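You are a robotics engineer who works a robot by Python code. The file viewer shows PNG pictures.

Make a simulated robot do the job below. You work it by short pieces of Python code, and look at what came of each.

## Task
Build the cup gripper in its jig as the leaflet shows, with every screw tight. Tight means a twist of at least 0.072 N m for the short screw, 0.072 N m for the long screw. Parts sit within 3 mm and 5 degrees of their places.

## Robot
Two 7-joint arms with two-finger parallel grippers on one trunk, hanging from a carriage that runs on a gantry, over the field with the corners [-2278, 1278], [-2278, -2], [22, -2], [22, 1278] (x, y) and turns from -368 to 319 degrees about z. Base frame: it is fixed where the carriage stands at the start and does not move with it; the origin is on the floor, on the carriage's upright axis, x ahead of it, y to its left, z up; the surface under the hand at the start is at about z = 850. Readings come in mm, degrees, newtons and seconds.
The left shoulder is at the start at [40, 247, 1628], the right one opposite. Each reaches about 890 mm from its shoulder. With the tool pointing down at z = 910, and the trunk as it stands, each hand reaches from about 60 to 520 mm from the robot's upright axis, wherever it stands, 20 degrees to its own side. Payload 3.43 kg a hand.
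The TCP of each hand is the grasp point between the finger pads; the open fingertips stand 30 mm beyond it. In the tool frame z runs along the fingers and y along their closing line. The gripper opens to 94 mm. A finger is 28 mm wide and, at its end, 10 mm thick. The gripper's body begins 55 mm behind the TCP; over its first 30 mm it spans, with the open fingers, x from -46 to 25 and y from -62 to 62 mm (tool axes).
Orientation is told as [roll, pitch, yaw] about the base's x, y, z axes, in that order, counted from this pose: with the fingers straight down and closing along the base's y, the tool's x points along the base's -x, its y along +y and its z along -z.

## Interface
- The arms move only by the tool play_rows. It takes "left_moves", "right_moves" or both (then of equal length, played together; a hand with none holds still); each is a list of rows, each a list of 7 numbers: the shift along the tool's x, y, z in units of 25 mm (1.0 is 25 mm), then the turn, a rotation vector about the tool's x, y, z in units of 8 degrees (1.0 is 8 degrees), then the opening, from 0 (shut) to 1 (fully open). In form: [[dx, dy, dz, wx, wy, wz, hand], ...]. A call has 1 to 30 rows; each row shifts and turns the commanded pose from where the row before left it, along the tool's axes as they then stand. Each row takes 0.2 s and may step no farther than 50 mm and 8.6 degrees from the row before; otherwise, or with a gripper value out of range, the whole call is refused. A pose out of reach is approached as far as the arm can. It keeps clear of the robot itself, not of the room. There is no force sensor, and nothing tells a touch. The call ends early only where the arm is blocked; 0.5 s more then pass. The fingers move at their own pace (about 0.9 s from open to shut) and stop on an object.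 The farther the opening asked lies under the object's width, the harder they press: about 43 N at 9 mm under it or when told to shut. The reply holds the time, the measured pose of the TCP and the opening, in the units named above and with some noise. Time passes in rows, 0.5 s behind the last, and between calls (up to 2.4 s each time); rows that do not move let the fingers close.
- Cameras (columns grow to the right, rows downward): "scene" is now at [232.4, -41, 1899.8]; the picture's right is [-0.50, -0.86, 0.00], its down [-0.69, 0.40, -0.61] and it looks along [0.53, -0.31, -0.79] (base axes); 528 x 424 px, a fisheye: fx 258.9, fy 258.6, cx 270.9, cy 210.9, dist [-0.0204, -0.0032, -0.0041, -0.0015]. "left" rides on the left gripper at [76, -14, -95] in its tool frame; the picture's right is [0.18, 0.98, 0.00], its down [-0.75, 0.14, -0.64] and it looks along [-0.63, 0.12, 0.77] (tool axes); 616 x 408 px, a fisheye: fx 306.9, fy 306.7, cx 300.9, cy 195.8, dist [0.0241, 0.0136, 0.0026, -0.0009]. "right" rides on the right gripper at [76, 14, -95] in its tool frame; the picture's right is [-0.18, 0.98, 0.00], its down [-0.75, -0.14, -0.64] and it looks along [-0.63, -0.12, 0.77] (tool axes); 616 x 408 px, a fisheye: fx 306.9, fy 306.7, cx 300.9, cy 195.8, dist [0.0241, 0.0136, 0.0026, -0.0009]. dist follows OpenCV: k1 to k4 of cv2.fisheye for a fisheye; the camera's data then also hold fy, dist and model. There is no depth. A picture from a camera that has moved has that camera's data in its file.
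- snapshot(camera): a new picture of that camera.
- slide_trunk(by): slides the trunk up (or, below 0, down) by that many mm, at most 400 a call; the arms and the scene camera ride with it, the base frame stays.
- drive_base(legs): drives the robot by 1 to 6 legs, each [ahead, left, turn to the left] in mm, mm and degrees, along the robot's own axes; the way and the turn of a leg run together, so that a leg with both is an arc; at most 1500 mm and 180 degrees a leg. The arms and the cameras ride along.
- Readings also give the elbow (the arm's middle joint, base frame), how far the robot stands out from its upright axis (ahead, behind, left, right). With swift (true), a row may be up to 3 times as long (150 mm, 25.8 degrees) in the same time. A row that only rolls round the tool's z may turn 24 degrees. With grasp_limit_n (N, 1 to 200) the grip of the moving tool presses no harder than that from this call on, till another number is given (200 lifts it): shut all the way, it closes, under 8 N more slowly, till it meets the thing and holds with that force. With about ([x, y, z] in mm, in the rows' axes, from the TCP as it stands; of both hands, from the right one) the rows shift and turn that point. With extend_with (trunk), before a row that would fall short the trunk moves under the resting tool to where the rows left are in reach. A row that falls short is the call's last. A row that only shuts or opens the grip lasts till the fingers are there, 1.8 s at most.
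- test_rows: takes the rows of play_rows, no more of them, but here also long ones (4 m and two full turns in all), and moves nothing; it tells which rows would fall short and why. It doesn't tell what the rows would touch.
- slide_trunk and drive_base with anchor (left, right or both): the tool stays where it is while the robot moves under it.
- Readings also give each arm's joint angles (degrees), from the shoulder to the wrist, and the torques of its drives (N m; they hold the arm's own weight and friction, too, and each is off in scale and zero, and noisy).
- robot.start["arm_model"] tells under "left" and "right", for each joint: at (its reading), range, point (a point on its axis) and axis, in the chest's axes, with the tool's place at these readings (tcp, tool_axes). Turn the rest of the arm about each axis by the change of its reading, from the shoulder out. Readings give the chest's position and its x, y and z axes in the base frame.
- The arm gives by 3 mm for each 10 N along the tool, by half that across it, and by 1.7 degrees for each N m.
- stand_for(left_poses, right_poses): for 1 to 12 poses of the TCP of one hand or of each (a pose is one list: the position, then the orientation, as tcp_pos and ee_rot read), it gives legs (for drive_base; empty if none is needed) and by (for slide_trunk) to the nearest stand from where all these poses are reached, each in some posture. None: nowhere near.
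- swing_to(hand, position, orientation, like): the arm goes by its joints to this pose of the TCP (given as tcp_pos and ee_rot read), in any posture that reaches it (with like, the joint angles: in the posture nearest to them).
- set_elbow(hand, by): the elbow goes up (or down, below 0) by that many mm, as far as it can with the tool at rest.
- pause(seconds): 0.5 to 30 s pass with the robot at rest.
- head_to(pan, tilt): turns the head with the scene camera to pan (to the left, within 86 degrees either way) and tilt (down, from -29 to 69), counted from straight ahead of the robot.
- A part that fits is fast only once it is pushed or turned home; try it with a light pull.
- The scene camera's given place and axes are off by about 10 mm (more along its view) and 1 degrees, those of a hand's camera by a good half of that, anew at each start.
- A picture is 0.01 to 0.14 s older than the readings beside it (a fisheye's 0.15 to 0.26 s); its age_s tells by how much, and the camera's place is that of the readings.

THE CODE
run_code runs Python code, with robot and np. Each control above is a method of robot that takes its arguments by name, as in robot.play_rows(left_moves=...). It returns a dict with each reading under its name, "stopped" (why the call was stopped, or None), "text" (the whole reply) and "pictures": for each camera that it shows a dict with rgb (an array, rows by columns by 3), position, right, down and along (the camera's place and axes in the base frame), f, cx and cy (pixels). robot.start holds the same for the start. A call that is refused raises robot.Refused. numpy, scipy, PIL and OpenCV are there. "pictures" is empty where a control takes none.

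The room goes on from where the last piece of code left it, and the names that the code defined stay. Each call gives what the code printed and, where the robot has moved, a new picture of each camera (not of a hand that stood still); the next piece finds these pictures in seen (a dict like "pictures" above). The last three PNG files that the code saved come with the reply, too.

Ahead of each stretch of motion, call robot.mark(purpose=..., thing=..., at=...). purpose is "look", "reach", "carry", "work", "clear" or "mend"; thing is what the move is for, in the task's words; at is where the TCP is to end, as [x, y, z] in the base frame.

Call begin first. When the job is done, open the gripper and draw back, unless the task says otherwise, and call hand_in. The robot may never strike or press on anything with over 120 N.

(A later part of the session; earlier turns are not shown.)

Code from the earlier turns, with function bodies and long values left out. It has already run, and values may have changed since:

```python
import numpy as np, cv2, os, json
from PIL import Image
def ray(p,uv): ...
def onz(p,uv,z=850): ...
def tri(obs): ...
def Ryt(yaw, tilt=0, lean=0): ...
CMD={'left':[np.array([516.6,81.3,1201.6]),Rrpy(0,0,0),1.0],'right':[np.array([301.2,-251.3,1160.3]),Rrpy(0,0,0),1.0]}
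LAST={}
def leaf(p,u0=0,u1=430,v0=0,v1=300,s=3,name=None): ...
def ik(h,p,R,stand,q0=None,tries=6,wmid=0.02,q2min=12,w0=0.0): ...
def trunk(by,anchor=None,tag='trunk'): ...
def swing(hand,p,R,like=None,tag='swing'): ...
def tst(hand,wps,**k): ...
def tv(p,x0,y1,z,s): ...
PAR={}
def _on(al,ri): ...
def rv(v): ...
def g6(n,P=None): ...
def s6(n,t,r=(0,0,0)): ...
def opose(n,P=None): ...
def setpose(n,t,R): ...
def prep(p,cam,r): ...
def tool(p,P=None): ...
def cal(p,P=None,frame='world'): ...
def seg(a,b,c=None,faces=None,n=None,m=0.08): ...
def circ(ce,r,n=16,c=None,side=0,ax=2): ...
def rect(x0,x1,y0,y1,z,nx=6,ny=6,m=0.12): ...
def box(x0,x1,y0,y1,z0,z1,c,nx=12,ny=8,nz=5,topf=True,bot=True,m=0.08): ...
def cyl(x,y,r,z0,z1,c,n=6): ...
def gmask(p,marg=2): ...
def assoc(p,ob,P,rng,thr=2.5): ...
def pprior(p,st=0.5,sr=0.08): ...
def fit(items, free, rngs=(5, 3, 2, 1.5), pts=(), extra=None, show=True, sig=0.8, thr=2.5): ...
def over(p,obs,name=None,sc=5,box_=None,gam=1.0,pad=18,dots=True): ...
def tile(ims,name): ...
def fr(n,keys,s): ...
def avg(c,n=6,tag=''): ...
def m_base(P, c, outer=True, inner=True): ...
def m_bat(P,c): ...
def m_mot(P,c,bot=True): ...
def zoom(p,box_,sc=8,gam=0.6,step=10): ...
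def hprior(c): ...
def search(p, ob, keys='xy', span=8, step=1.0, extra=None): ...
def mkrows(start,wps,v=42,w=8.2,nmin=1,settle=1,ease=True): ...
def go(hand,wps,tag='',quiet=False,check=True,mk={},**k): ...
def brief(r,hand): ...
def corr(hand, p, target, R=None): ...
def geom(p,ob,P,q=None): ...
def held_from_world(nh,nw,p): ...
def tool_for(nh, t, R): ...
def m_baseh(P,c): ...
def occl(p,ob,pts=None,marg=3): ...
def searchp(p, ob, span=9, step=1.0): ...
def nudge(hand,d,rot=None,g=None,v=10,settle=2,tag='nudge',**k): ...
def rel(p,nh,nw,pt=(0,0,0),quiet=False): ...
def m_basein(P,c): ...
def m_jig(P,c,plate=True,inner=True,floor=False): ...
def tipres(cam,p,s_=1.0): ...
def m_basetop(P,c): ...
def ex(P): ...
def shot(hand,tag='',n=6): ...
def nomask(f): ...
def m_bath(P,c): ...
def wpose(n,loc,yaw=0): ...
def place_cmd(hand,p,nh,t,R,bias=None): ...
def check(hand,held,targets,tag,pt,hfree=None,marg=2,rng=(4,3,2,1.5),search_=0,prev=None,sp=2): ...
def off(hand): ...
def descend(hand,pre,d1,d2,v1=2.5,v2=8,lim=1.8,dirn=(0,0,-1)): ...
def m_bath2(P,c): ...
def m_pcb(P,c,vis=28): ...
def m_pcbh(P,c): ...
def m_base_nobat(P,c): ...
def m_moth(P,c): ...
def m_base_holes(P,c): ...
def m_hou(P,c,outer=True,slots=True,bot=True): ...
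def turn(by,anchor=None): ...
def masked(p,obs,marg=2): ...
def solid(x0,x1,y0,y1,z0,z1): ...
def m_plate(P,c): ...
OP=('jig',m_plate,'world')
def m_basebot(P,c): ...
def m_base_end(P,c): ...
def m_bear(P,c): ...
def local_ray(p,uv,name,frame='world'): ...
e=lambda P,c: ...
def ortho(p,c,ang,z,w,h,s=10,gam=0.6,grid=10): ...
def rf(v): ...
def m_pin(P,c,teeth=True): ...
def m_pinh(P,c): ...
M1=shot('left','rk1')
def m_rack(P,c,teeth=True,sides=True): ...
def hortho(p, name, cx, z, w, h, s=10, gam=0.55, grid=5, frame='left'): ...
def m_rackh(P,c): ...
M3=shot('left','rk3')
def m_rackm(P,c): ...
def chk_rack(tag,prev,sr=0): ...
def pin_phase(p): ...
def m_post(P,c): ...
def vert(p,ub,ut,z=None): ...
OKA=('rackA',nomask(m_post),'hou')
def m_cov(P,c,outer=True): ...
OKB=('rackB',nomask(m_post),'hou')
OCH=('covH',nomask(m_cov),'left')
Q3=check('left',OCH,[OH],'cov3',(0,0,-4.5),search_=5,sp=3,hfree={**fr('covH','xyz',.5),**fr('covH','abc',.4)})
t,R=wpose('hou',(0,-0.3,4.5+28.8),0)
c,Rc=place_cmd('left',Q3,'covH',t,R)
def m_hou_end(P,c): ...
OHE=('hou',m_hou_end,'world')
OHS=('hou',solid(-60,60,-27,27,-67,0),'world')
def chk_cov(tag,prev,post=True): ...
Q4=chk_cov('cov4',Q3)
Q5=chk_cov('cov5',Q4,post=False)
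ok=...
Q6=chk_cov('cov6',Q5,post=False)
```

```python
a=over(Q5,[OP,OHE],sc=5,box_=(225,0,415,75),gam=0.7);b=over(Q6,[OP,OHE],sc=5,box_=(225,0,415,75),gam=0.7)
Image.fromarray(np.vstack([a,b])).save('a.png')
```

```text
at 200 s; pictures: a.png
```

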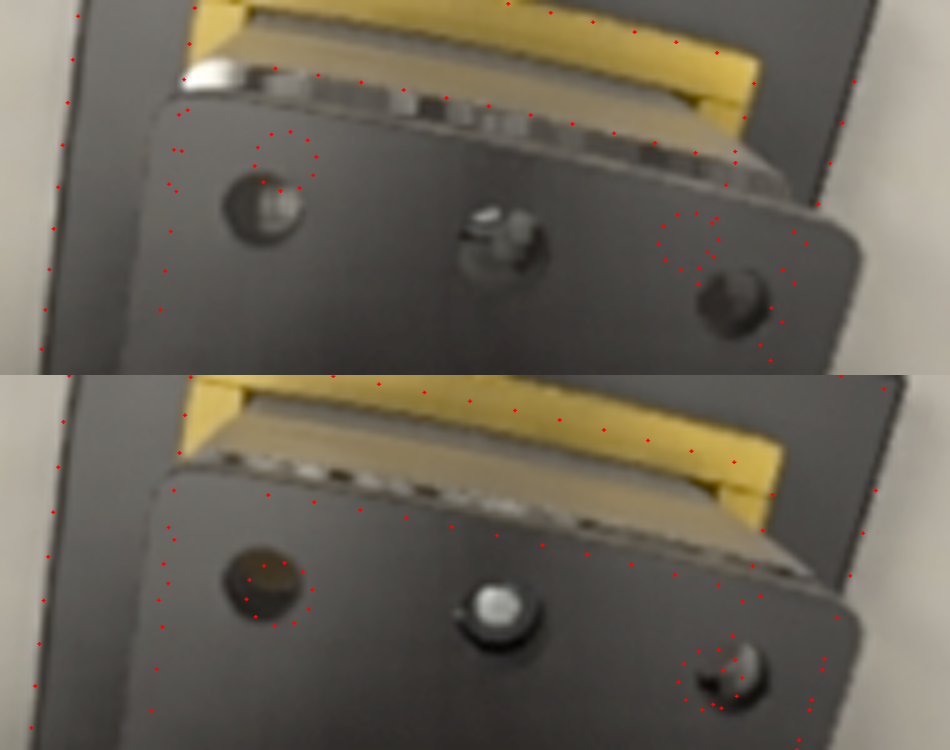

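```python
nudge('left',(0,0,-6),v=2,settle=0); print(LAST['left_joint torques'])
c=CMD['left'][0]
robot.mark(purpose='clear',thing='cover',at=[503,-102,995])
go('left',[(c+[0,0,1.5],None,0),(None,None,0.7),(c+[0,0,42],None,0.6,22)],mk=dict(settle=2),check=False)
Q7=shot('left','cov7'); s6(Q7['id'],g6(Q4['id'])[0])
s6('cov',opose('hou')[0]+[0,0,4.5],(0,0,PAR['hou.c']))
def m_covin(P,c):
    E=[circ((sx*52,sy*18,0),P['C.hr'],10) for sx in(-1,1) for sy in(-1,1)]
    return E+rect(-60,60,-27,27,0,18,8)[:3]+[seg((P['C.x1'],-P['C.y1'],0),(P['C.x1'],-P['C.y0'],0),n=3,m=.2),seg((-P['C.x1'],P['C.y1'],0),(-P['C.x1'],P['C.y0'],0),n=3,m=.2)]
OC=('cov',m_covin,'world'); searchp(Q7,OC,span=3)
fit([(Q7,[OC])],pprior(Q7,1.5,.08),rngs=(3,2,1.5))
over(Q7,[OC,OKA,OKB,OP],'a.png',sc=4,box_=(220,0,420,220),gam=0.55);
```

```text
left t 200.7 pos [503.7, -101.6, 961.3] rot [0.0, 0.0, -179.8] gap 52.9 | off [2.  0.7 7.2] [-0.2  0.3 -0.5] q [-2, -4, 11, 100, -25, -98, -121] chest 1476.8
[6.67, 0.15, -1.25, 3.84, 0.23, 1.16, 0.03]
left t 202.6 pos [502.5, -101.8, 997.4] rot [-0.1, 0.4, -179.5] gap 56.8 | off [0.8 0.5 1.3] [-0.1 -0.1 -0.2] q [-2, -6, 13, 105, -25, -104, -122] chest 1476.6
p89:cov n81 0.29;
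  p89 0.28 -0.94 -0.67 -0.00 -0.01 0.02
at 203 s; pictures: scene, left, a.png
```

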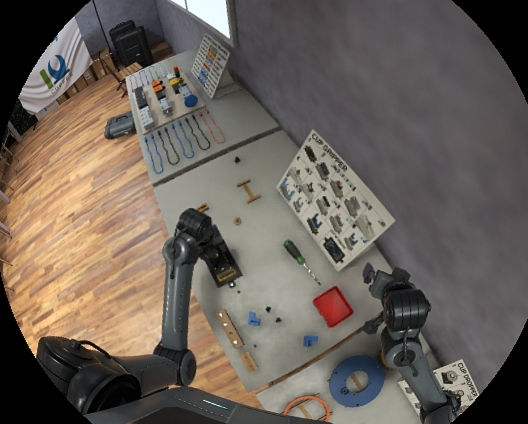

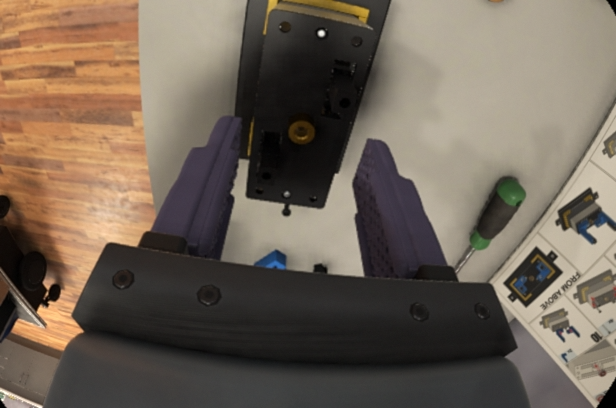

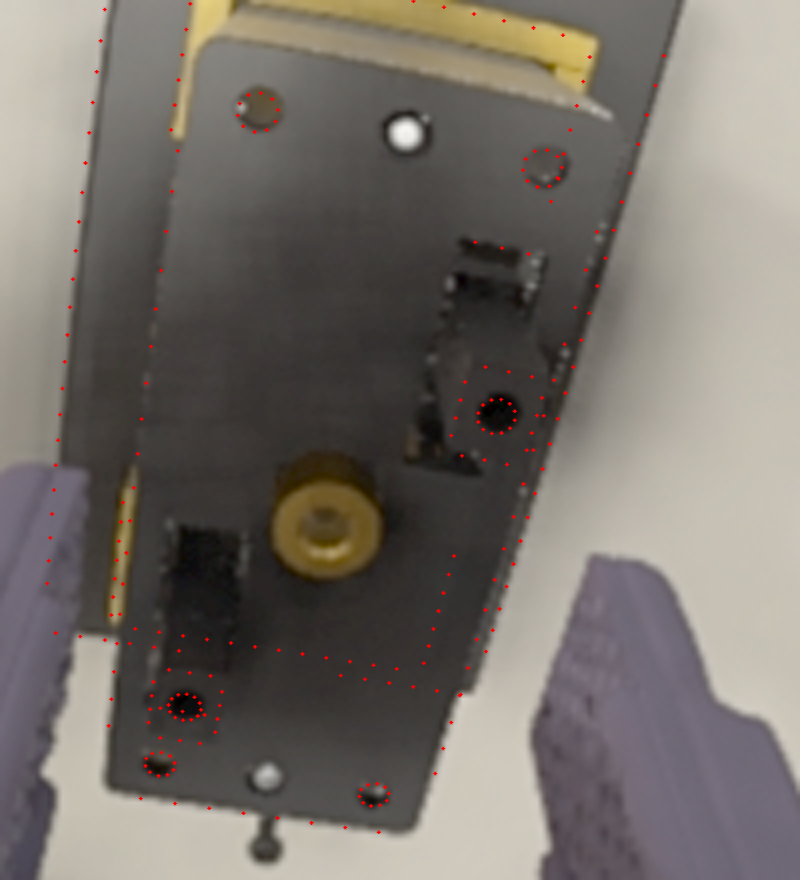

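```python
def m_hub(P,c): return [circ((0,0,P['N.H']),P['N.r']-.2,24)]
OHUB=('pin',nomask(m_hub),'hou')
def m_covfit(P,c): return m_covin(P,c)+[circ((0,0,0),P['C.r'],20,c,1)]
sv=dict(PAR)
fit([(masked(Q7,[OHS]),[OP]),(Q7,[OKA,OKB,OHUB,('cov',m_covfit,'world')])],{**pprior(Q7,1,.08),**fr('cov','xy',.4),'cov.z':4,**fr('cov','abc',1.5)},rngs=(3,2,1.5)); print('cover top above housing',PAR['cov.z']-PAR['hou.z'])
PAR.update(sv)
tile([hortho(Q7,'hou',(0,0),4.5,130,64,11,frame='world',gam=.5)],'a.png')
```

```text
p89:jig n47 0.15; p89:rackA n14 0.36; p89:rackB n19 0.17; p89:pin n24 0.47; p89:cov n87 0.25;
  p89 -0.10 -0.62 -0.72 0.03 0.01 0.03
  cov x=500.43(0.27) y=-103.56(0.15) z=931.69(0.66) a=0.27(0.75) b=0.54(0.50) c=0.01(0.18)
cover top above housing 4.210529433234228
at 203 s; pictures: a.png
```

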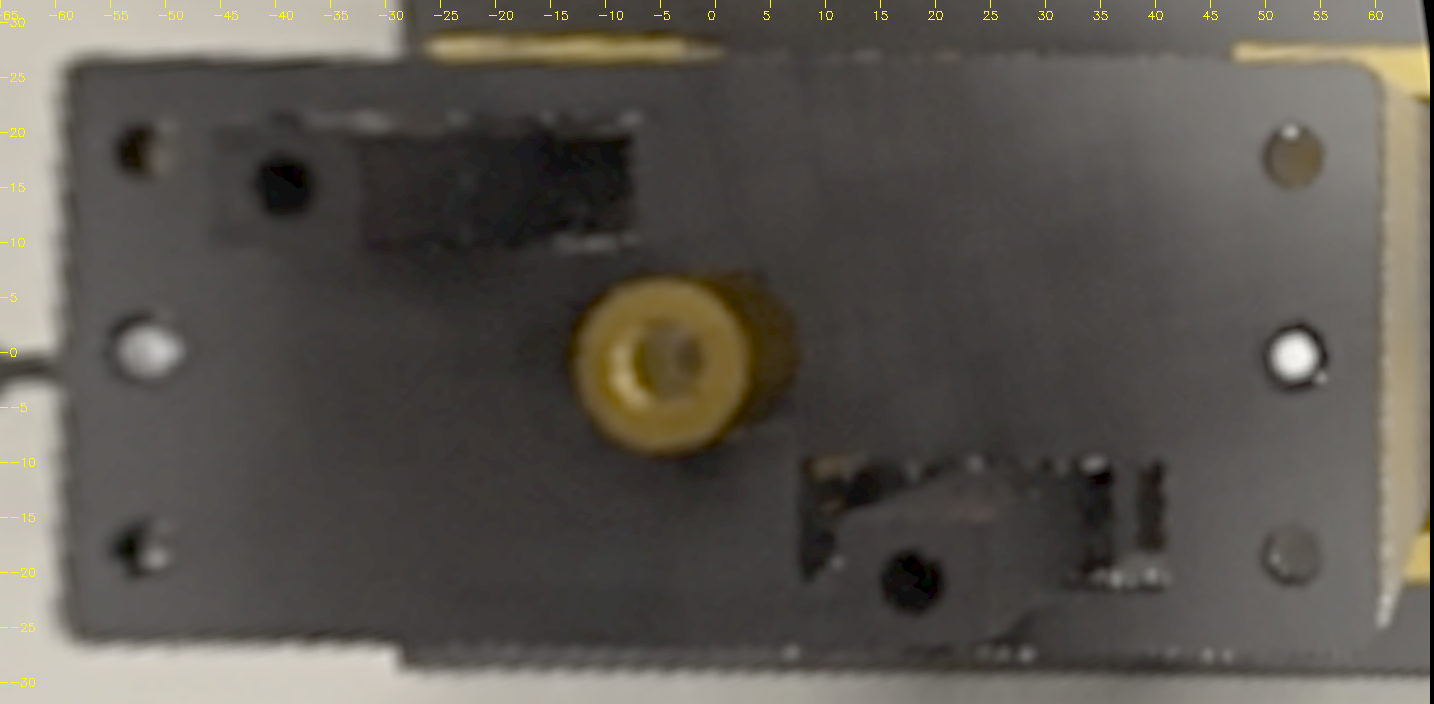

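```python
s6('cov',(500.55,-103.7,PAR['hou.z']+4.3),(0,0,0.08))
robot.mark(purpose='reach',thing='long screw',at=[327,-31,925])
go('left',[((430,-65,995),Ryt(-180),0.3),((335,-31,965),Ryt(-180),0.26),((327,-31,948),Ryt(-180),0.26)],mk=dict(settle=2))
U1=shot('left','ls1')
tile([zoom(U1,(260,90,340,270),5,.8),zoom(U1,(285,120,320,160),18,.9)],'a.png')
```

```text
left t 204.7 pos [328.4, -29.0, 948.5] rot [-0.1, 0.0, 179.8] gap 24.6 | off [1.4 2.  0.5] [ 0.1 -0.  -0.2] q [-32, 3, -4, 121, -25, -90, -105] chest 1476.3
at 205 s; pictures: scene, left, a.png
```

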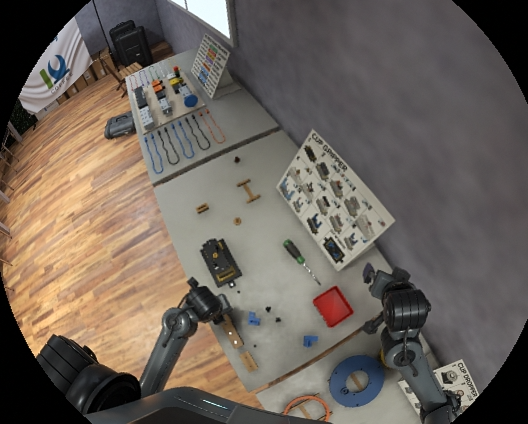

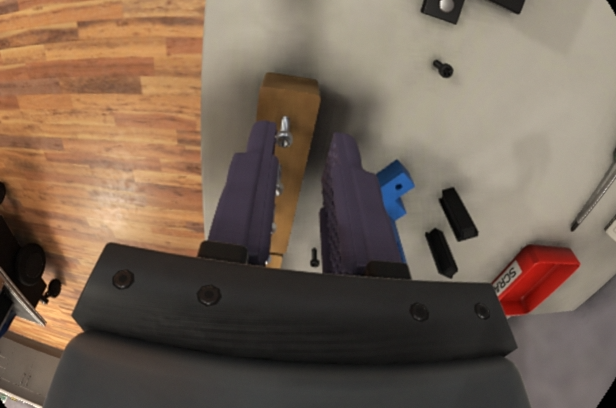

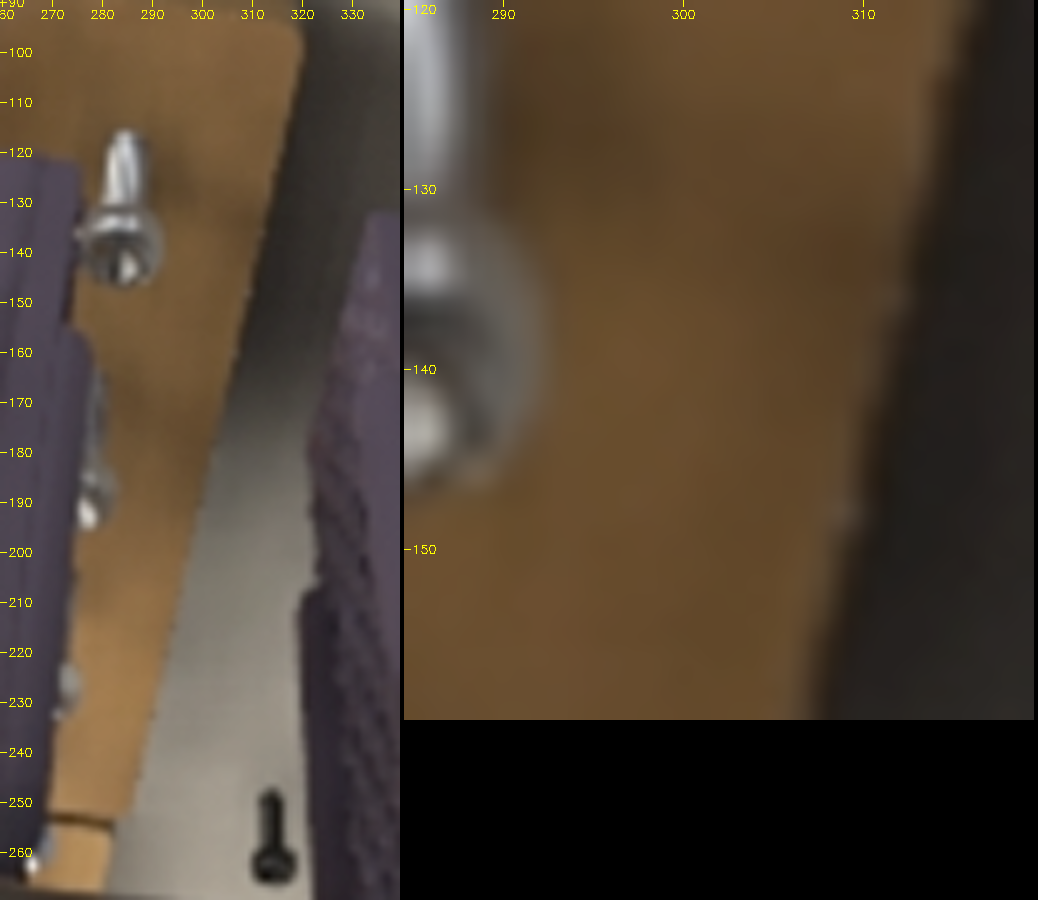

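```python
tile([zoom(U1,(270,110,300,152),18,.9),zoom(M3,(495,255,610,330),8,.9)],'a.png')
for a,b in (((283.6,140.3),(514.3,306)),):
    print(tri([(cal(U1),np.array(a)),(cal(M1),np.array(b))]))
print(tri([(cal(U1),np.array((284.3,119))),(cal(M1),np.array((506,288)))]))
for uv in((514.3,306),(541.5,296),(567.5,286.3),(592,277.5)): print(onz(cal(M1),uv,903).round(1))
```

```text
(array([322.0862761 , -21.93081176, 898.39439912]), [array([-0. , -0.5]), array([0.3, 0. ])])
(array([322.67641267, -21.14650998, 875.56186537]), [array([0. , 0.9]), array([-0.5, -0. ])])
[327.7 -33.3 903. ]
[297.4 -36.  903. ]
[265.6 -37.2 903. ]
[231.6 -35.8 903. ]
at 205 s; pictures: a.png
```

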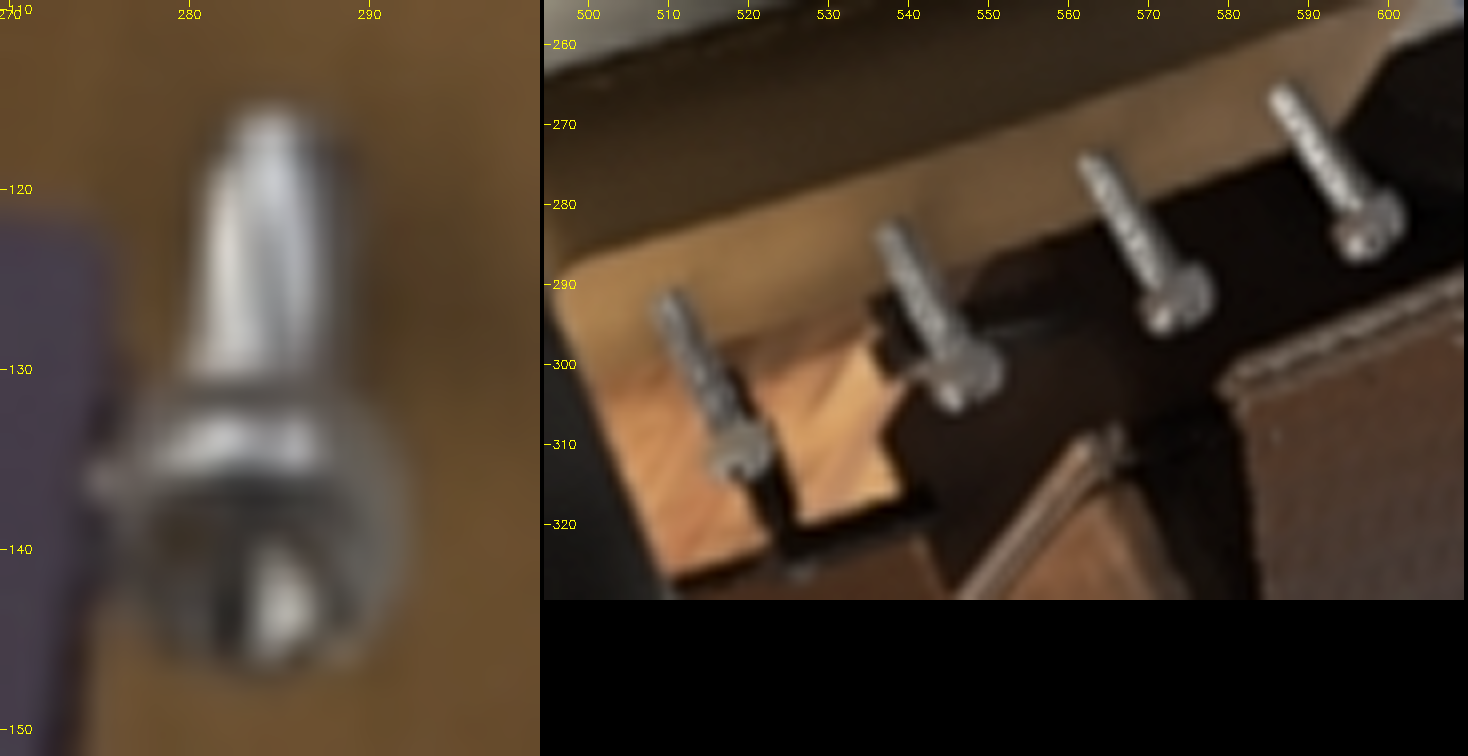

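```python
HZ=899.0
X=onz(cal(U1),(283.6,140.8),HZ); print(X)
c=corr('left',U1,[X[0],X[1],HZ-6.5+PAR['F.z']])
go('left',[(c+[0,0,12],None,0.22,16),(c,None,0.2,12),(None,None,0.0)],'grip',mk=dict(settle=1),check=False)
U2=shot('left','ls2')
robot.mark(purpose='carry',thing='long screw',at=[552,-122,975])
go('left',[(c+[0,0,28],None,0,12),(c+[12,-8,55],None,0,25)],mk=dict(settle=2),check=False)
U3=shot('left','ls3')
tile([zoom(U2,(280,110,330,190),9,.8),zoom(U3,(280,95,330,190),9,.8)],'a.png')
```

```text
[321.82661428 -22.01251035 899.        ]
left t 206.5 pos [321.7, -21.7, 921.7] rot [-0.2, 0.0, 179.8] gap 7.8 | off [0.  1.3 0.5] [ 0.2 -0.  -0.2] q [-32, 7, -6, 118, -25, -85, -102] chest 1476.3
left t 208.2 pos [334.3, -30.2, 976.9] rot [-0.2, 0.0, 179.8] gap 7.8 | off [0.6 0.8 0.7] [ 0.2 -0.  -0.2] q [-32, -2, -1, 126, -27, -95, -108] chest 1476.3
at 208 s; pictures: scene, left, a.png
```

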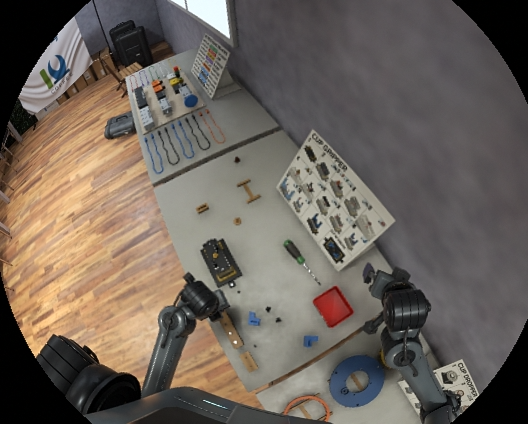

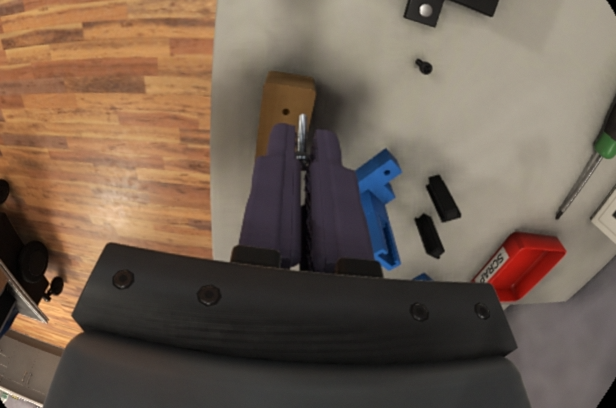

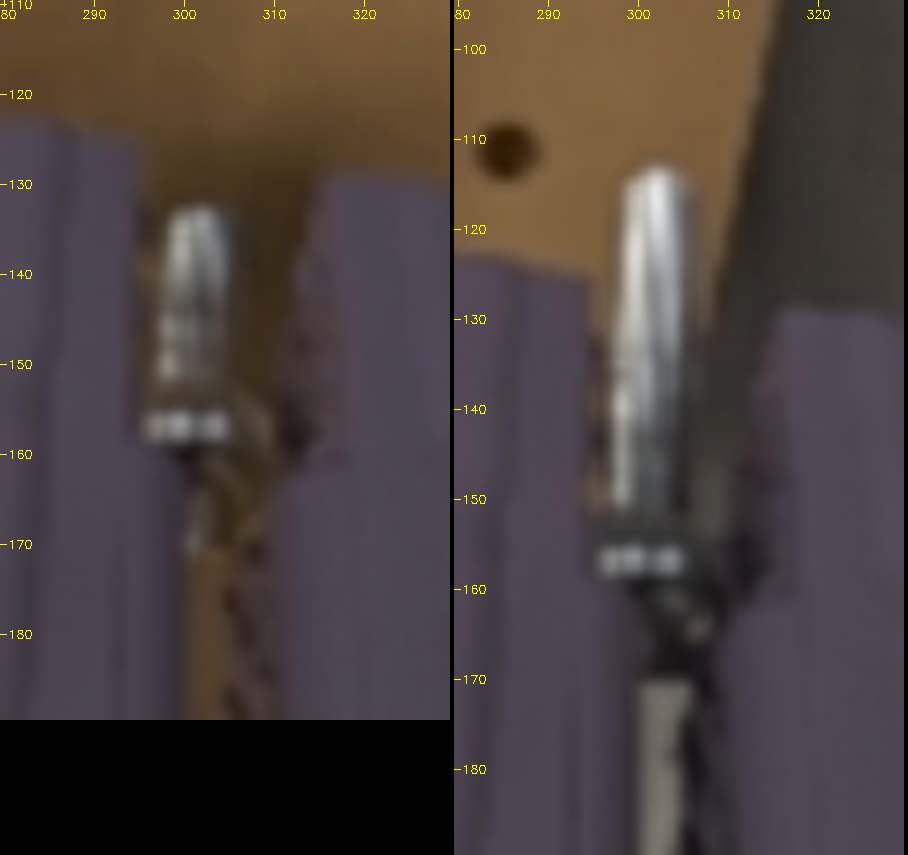

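```python
import inspect
from PIL import Image
Image.fromarray(U3['rgb']).resize((1232,816),Image.BICUBIC).save('a.png')
Image.fromarray(zoom(U3,(262,100,342,190),10,0.8)).save('b.png')
print(os.getcwd(),sorted(os.listdir('.'))[:200])
print(CMD['left'],off('left'))
```

```text
/workdir/runs/start0 ['.link', '.mark', '.new', '.shown', 'a.png', 'b.png', 'c.png', 'fitlib.py', 'now.json', 'pics', 'printed.txt']
[array([333.66869199, -31.00970156, 976.2492075 ]), array([[ 1.0000000e+00,  1.2246468e-16,  0.0000000e+00],
       [ 1.2246468e-16, -1.0000000e+00,  0.0000000e+00],
       [ 0.0000000e+00,  0.0000000e+00, -1.0000000e+00]]), 0] [0.63130801 0.80970156 0.6507925 ]
at 208 s; pictures: a.png, b.png
```

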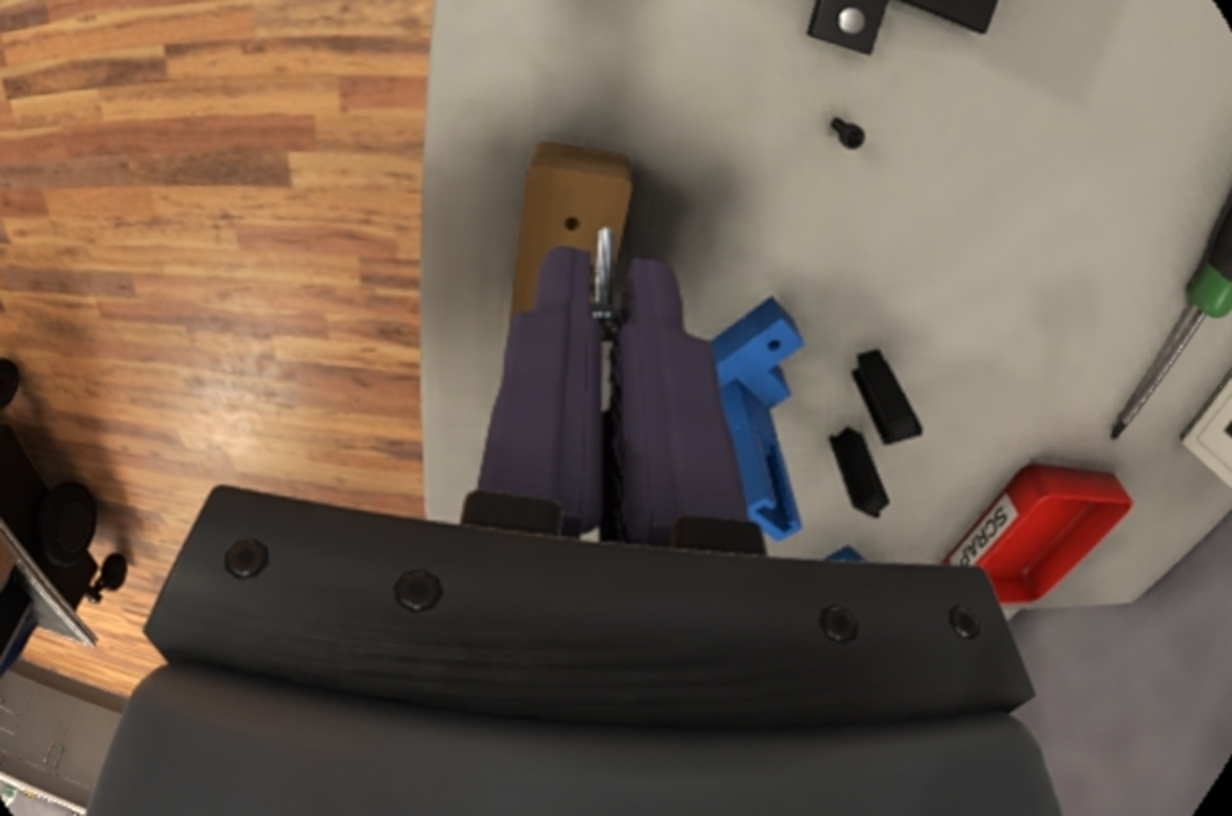

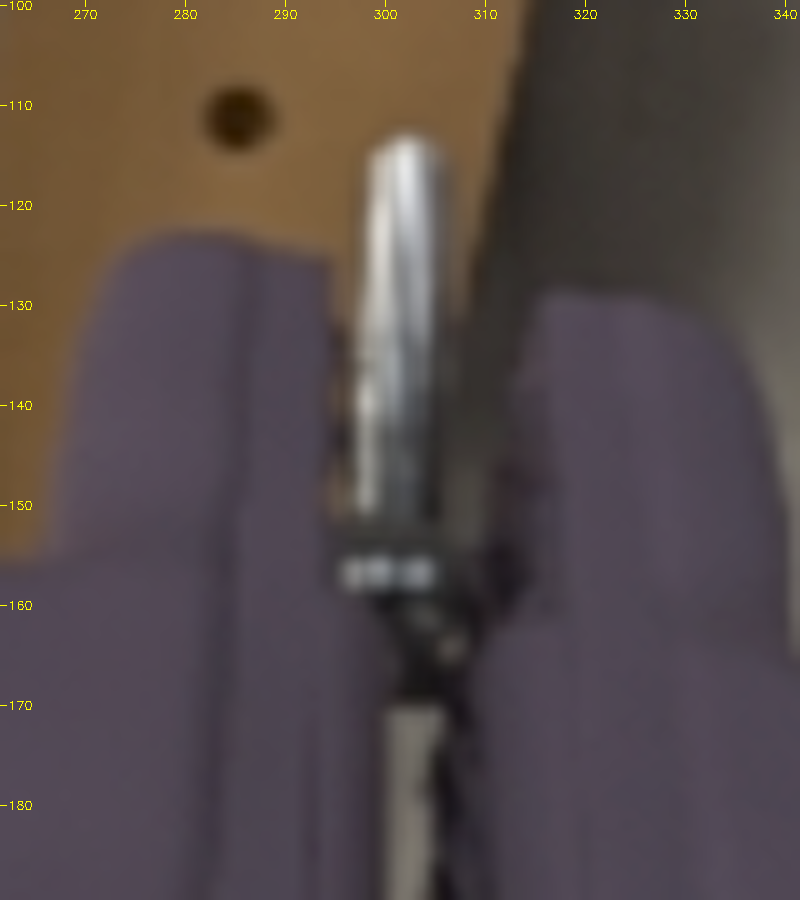

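```python
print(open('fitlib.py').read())
q=cal(U3,frame='tool'); print(q['position'])
for uv in [(302.2,113.3),(301.5,152),(303,170)]:
    d=ray(q,uv); o=q['position']
    print(uv,d.round(3),[ (x,(o+d*(x-o[0])/d[0]).round(1)) for x in (-4.2,-2,0,1.5,2,4.2)])
print(sorted(os.listdir('pics'))[:10],len(os.listdir('pics')))
print(type(leaf), getattr(leaf,'shape',None))
```

```text
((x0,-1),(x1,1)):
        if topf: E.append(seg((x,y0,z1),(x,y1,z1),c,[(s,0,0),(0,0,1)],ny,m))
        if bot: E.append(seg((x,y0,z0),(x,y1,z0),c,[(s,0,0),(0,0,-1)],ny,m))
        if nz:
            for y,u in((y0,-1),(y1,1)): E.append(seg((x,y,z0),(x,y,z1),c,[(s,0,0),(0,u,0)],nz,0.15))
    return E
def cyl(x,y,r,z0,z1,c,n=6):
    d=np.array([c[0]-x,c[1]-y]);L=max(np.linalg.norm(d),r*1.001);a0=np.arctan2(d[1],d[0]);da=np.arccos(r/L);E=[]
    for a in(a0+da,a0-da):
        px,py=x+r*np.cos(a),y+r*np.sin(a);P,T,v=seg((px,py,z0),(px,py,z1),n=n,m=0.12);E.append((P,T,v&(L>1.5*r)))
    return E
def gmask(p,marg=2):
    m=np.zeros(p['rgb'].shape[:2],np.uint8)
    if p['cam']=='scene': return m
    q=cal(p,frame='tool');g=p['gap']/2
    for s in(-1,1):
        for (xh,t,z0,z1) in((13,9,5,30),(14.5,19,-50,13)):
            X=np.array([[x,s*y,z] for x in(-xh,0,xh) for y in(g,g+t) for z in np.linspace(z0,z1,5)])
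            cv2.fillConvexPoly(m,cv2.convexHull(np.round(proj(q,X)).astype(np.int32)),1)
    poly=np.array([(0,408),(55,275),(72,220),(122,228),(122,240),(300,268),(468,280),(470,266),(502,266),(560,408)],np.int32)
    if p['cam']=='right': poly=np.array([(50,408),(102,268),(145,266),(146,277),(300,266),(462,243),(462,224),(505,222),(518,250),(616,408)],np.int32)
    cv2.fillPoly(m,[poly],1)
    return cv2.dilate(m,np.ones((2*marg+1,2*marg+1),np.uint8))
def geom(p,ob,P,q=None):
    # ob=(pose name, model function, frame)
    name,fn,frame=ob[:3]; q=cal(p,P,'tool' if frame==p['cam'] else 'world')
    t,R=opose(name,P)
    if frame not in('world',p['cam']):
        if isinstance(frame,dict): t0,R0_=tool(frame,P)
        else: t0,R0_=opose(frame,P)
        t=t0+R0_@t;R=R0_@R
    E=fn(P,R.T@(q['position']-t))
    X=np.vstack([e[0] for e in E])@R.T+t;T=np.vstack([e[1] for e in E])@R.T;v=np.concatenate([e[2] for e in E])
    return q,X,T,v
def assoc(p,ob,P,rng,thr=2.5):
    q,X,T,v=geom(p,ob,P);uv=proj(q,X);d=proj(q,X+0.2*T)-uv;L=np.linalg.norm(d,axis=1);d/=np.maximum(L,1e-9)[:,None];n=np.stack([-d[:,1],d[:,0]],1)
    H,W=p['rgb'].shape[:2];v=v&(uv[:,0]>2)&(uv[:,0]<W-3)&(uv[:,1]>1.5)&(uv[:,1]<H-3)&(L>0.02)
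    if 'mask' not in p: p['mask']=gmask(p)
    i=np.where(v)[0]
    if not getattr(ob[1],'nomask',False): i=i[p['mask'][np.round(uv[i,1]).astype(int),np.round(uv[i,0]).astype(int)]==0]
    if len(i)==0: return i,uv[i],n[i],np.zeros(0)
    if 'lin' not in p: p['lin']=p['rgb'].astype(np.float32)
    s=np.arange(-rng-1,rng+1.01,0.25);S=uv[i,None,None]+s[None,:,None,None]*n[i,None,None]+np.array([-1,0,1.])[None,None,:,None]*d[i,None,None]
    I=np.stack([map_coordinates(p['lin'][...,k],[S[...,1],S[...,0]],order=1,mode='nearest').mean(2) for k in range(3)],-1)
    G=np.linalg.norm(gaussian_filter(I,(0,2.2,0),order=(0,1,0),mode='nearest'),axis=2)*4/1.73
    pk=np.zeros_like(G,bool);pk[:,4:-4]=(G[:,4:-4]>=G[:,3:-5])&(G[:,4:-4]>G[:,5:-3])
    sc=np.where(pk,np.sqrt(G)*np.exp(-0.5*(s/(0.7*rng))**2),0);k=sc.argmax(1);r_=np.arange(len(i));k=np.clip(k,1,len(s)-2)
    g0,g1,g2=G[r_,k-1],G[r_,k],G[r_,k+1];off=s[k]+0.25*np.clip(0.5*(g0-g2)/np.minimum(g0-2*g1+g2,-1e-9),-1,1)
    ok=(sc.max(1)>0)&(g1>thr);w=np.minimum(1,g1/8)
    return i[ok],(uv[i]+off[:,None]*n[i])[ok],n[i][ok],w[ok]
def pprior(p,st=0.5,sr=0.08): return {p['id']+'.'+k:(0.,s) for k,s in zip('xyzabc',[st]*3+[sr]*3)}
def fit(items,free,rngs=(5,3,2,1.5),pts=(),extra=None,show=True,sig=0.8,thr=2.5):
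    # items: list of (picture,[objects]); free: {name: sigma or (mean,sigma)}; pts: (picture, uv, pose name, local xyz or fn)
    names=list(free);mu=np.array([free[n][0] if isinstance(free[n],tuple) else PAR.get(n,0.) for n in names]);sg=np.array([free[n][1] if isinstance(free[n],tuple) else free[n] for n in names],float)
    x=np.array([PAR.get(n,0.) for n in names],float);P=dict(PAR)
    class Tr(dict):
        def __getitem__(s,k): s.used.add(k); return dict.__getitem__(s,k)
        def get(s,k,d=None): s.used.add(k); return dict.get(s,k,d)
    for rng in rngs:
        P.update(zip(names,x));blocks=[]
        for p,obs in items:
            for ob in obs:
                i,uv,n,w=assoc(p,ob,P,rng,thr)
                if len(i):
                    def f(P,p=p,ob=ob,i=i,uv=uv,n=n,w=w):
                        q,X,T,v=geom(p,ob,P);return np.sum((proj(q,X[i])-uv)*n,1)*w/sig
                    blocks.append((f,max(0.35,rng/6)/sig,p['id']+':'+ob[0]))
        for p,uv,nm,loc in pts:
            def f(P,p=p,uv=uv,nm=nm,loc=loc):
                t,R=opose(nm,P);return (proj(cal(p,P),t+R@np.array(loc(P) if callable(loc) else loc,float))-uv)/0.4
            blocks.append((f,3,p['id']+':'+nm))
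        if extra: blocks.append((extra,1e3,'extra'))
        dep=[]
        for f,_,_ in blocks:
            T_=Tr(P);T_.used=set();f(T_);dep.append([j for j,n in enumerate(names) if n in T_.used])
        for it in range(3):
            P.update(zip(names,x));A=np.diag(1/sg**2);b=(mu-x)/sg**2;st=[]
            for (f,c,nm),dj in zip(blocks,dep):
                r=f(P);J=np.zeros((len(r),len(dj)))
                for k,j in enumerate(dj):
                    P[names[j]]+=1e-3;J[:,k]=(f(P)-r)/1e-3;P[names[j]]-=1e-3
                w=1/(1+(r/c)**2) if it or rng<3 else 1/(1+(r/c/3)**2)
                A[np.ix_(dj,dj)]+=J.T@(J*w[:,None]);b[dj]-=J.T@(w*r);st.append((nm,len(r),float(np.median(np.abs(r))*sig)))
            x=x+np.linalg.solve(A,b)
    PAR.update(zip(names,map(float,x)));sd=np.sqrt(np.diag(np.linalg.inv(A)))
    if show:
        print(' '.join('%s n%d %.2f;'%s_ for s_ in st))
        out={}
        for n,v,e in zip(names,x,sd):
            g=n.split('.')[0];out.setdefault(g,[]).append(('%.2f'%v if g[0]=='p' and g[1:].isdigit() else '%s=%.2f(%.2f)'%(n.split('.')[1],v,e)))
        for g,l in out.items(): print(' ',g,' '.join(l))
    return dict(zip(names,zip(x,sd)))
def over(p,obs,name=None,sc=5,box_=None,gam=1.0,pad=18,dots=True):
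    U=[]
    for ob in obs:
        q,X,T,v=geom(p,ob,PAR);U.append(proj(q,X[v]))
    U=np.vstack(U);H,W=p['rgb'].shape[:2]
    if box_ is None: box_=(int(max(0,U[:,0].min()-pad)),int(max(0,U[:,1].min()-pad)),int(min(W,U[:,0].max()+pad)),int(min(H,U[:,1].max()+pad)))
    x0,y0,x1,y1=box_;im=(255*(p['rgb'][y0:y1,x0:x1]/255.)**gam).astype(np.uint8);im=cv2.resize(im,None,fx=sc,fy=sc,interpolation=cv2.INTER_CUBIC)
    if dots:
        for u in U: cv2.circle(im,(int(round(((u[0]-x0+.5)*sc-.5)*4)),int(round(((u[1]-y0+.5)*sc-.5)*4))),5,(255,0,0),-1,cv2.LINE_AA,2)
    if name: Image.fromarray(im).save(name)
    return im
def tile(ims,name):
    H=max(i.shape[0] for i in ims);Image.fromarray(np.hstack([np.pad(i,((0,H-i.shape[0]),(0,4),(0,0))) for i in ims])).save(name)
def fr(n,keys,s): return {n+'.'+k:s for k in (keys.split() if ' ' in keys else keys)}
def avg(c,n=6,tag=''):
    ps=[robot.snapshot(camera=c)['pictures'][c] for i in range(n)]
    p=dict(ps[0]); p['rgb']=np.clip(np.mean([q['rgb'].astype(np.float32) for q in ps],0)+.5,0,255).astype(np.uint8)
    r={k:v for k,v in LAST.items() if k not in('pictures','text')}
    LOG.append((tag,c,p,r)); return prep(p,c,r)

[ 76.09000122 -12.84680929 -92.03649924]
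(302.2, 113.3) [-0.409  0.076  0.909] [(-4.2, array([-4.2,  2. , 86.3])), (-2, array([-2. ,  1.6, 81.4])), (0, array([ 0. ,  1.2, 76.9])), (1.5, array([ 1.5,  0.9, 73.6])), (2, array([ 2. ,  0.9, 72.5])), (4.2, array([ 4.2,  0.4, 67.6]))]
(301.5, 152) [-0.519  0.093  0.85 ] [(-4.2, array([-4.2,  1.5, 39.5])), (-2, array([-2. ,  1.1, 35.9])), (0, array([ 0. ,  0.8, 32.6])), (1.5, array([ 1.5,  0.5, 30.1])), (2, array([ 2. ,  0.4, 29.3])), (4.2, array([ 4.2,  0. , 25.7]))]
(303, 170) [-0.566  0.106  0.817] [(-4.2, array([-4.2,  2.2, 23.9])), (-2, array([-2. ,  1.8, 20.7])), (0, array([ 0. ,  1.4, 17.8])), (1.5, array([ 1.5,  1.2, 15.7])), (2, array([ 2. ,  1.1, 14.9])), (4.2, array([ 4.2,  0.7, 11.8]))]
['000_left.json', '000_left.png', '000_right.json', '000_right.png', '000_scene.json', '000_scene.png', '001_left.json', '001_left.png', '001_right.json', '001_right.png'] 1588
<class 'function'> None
at 208 s; pictures: none, as the robot has not moved
```

```python
def hole(sx,sy):
    t,R=opose('cov'); return t+R@np.array([52*sx,18*sy,0.])
RS=Ryt(-180)
H=hole(1,-1); tg=corr('left',Q7,H+[0,1.0,72.5+6]); print(H,tg)
robot.mark(purpose='carry',thing='long screw',at=[float(H[0]),float(H[1]),970.])
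go('left',[([425,-70,1030],RS,0),([534,-113,1036],RS,0),(tg,RS,0,20)],'scr1',mk=dict(settle=2))
V1=shot('left','V1')
Image.fromarray(V1['rgb']).resize((1232,816),Image.BICUBIC).save('a.png')
over(V1,[OC],'b.png',sc=5,gam=.7)
```

```text
[ 552.57508204 -121.62737678  931.78154449] [ 552.47563414 -119.54587576 1009.93197441]
left t 210.8 pos [551.6, -118.3, 1010.5] rot [-0.2, 0.0, 179.8] gap 7.8 | off [-0.9  1.2  0.6] [ 0.2 -0.  -0.2] q [7, -4, 15, 98, -23, -105, -127] chest 1476.3
at 211 s; pictures: scene, left, a.png, b.png
```

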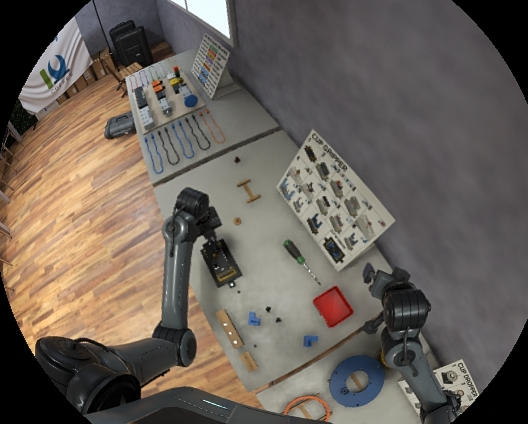

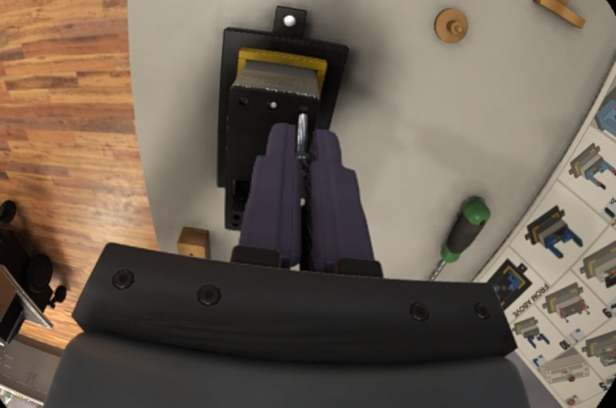

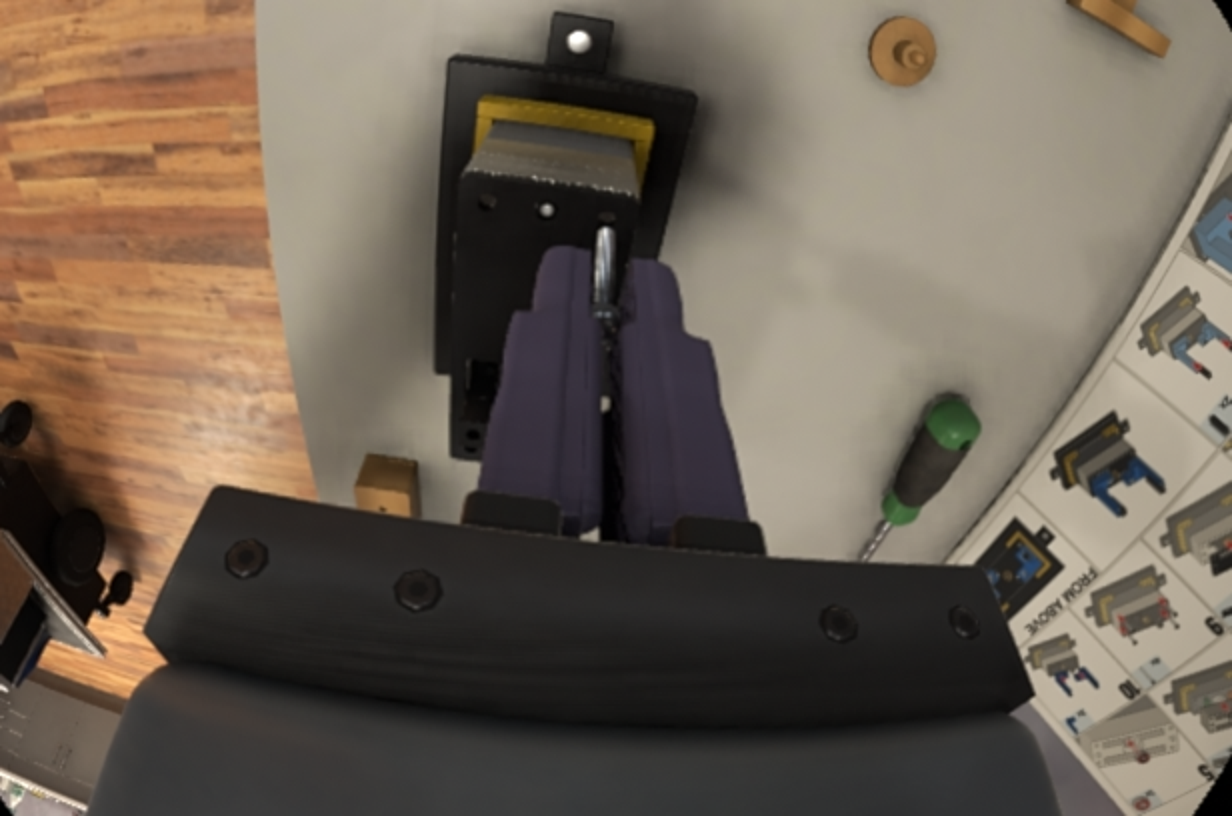

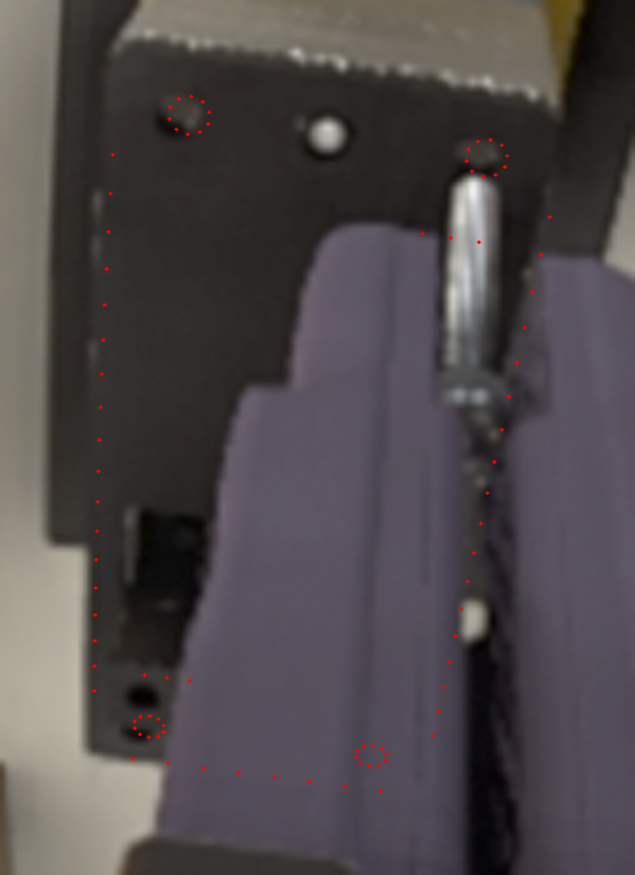

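```python
Image.fromarray(zoom(V1,(228,85,328,135),12,0.5)).save('a.png')
Image.fromarray(zoom(U2,(262,100,342,190),10,0.8)).save('b.png')
Image.fromarray(zoom(V1,(262,100,342,190),10,0.7)).save('c.png')
print(tool(U2)[0],tool(U3)[0],U2['cmd'][0],U3['cmd'][0])
print('block hole',onz(cal(U3),(285.3,111.2),875.5))
```

```text
[320.72223592 -22.23369396 921.56670979] [333.29819827 -30.63195196 976.30189227] [321.66869199 -23.00970156 921.2492075 ] [333.66869199 -31.00970156 976.2492075 ]
block hole [322.07805149 -21.89524762 875.5       ]
at 211 s; pictures: a.png, b.png, c.png
```

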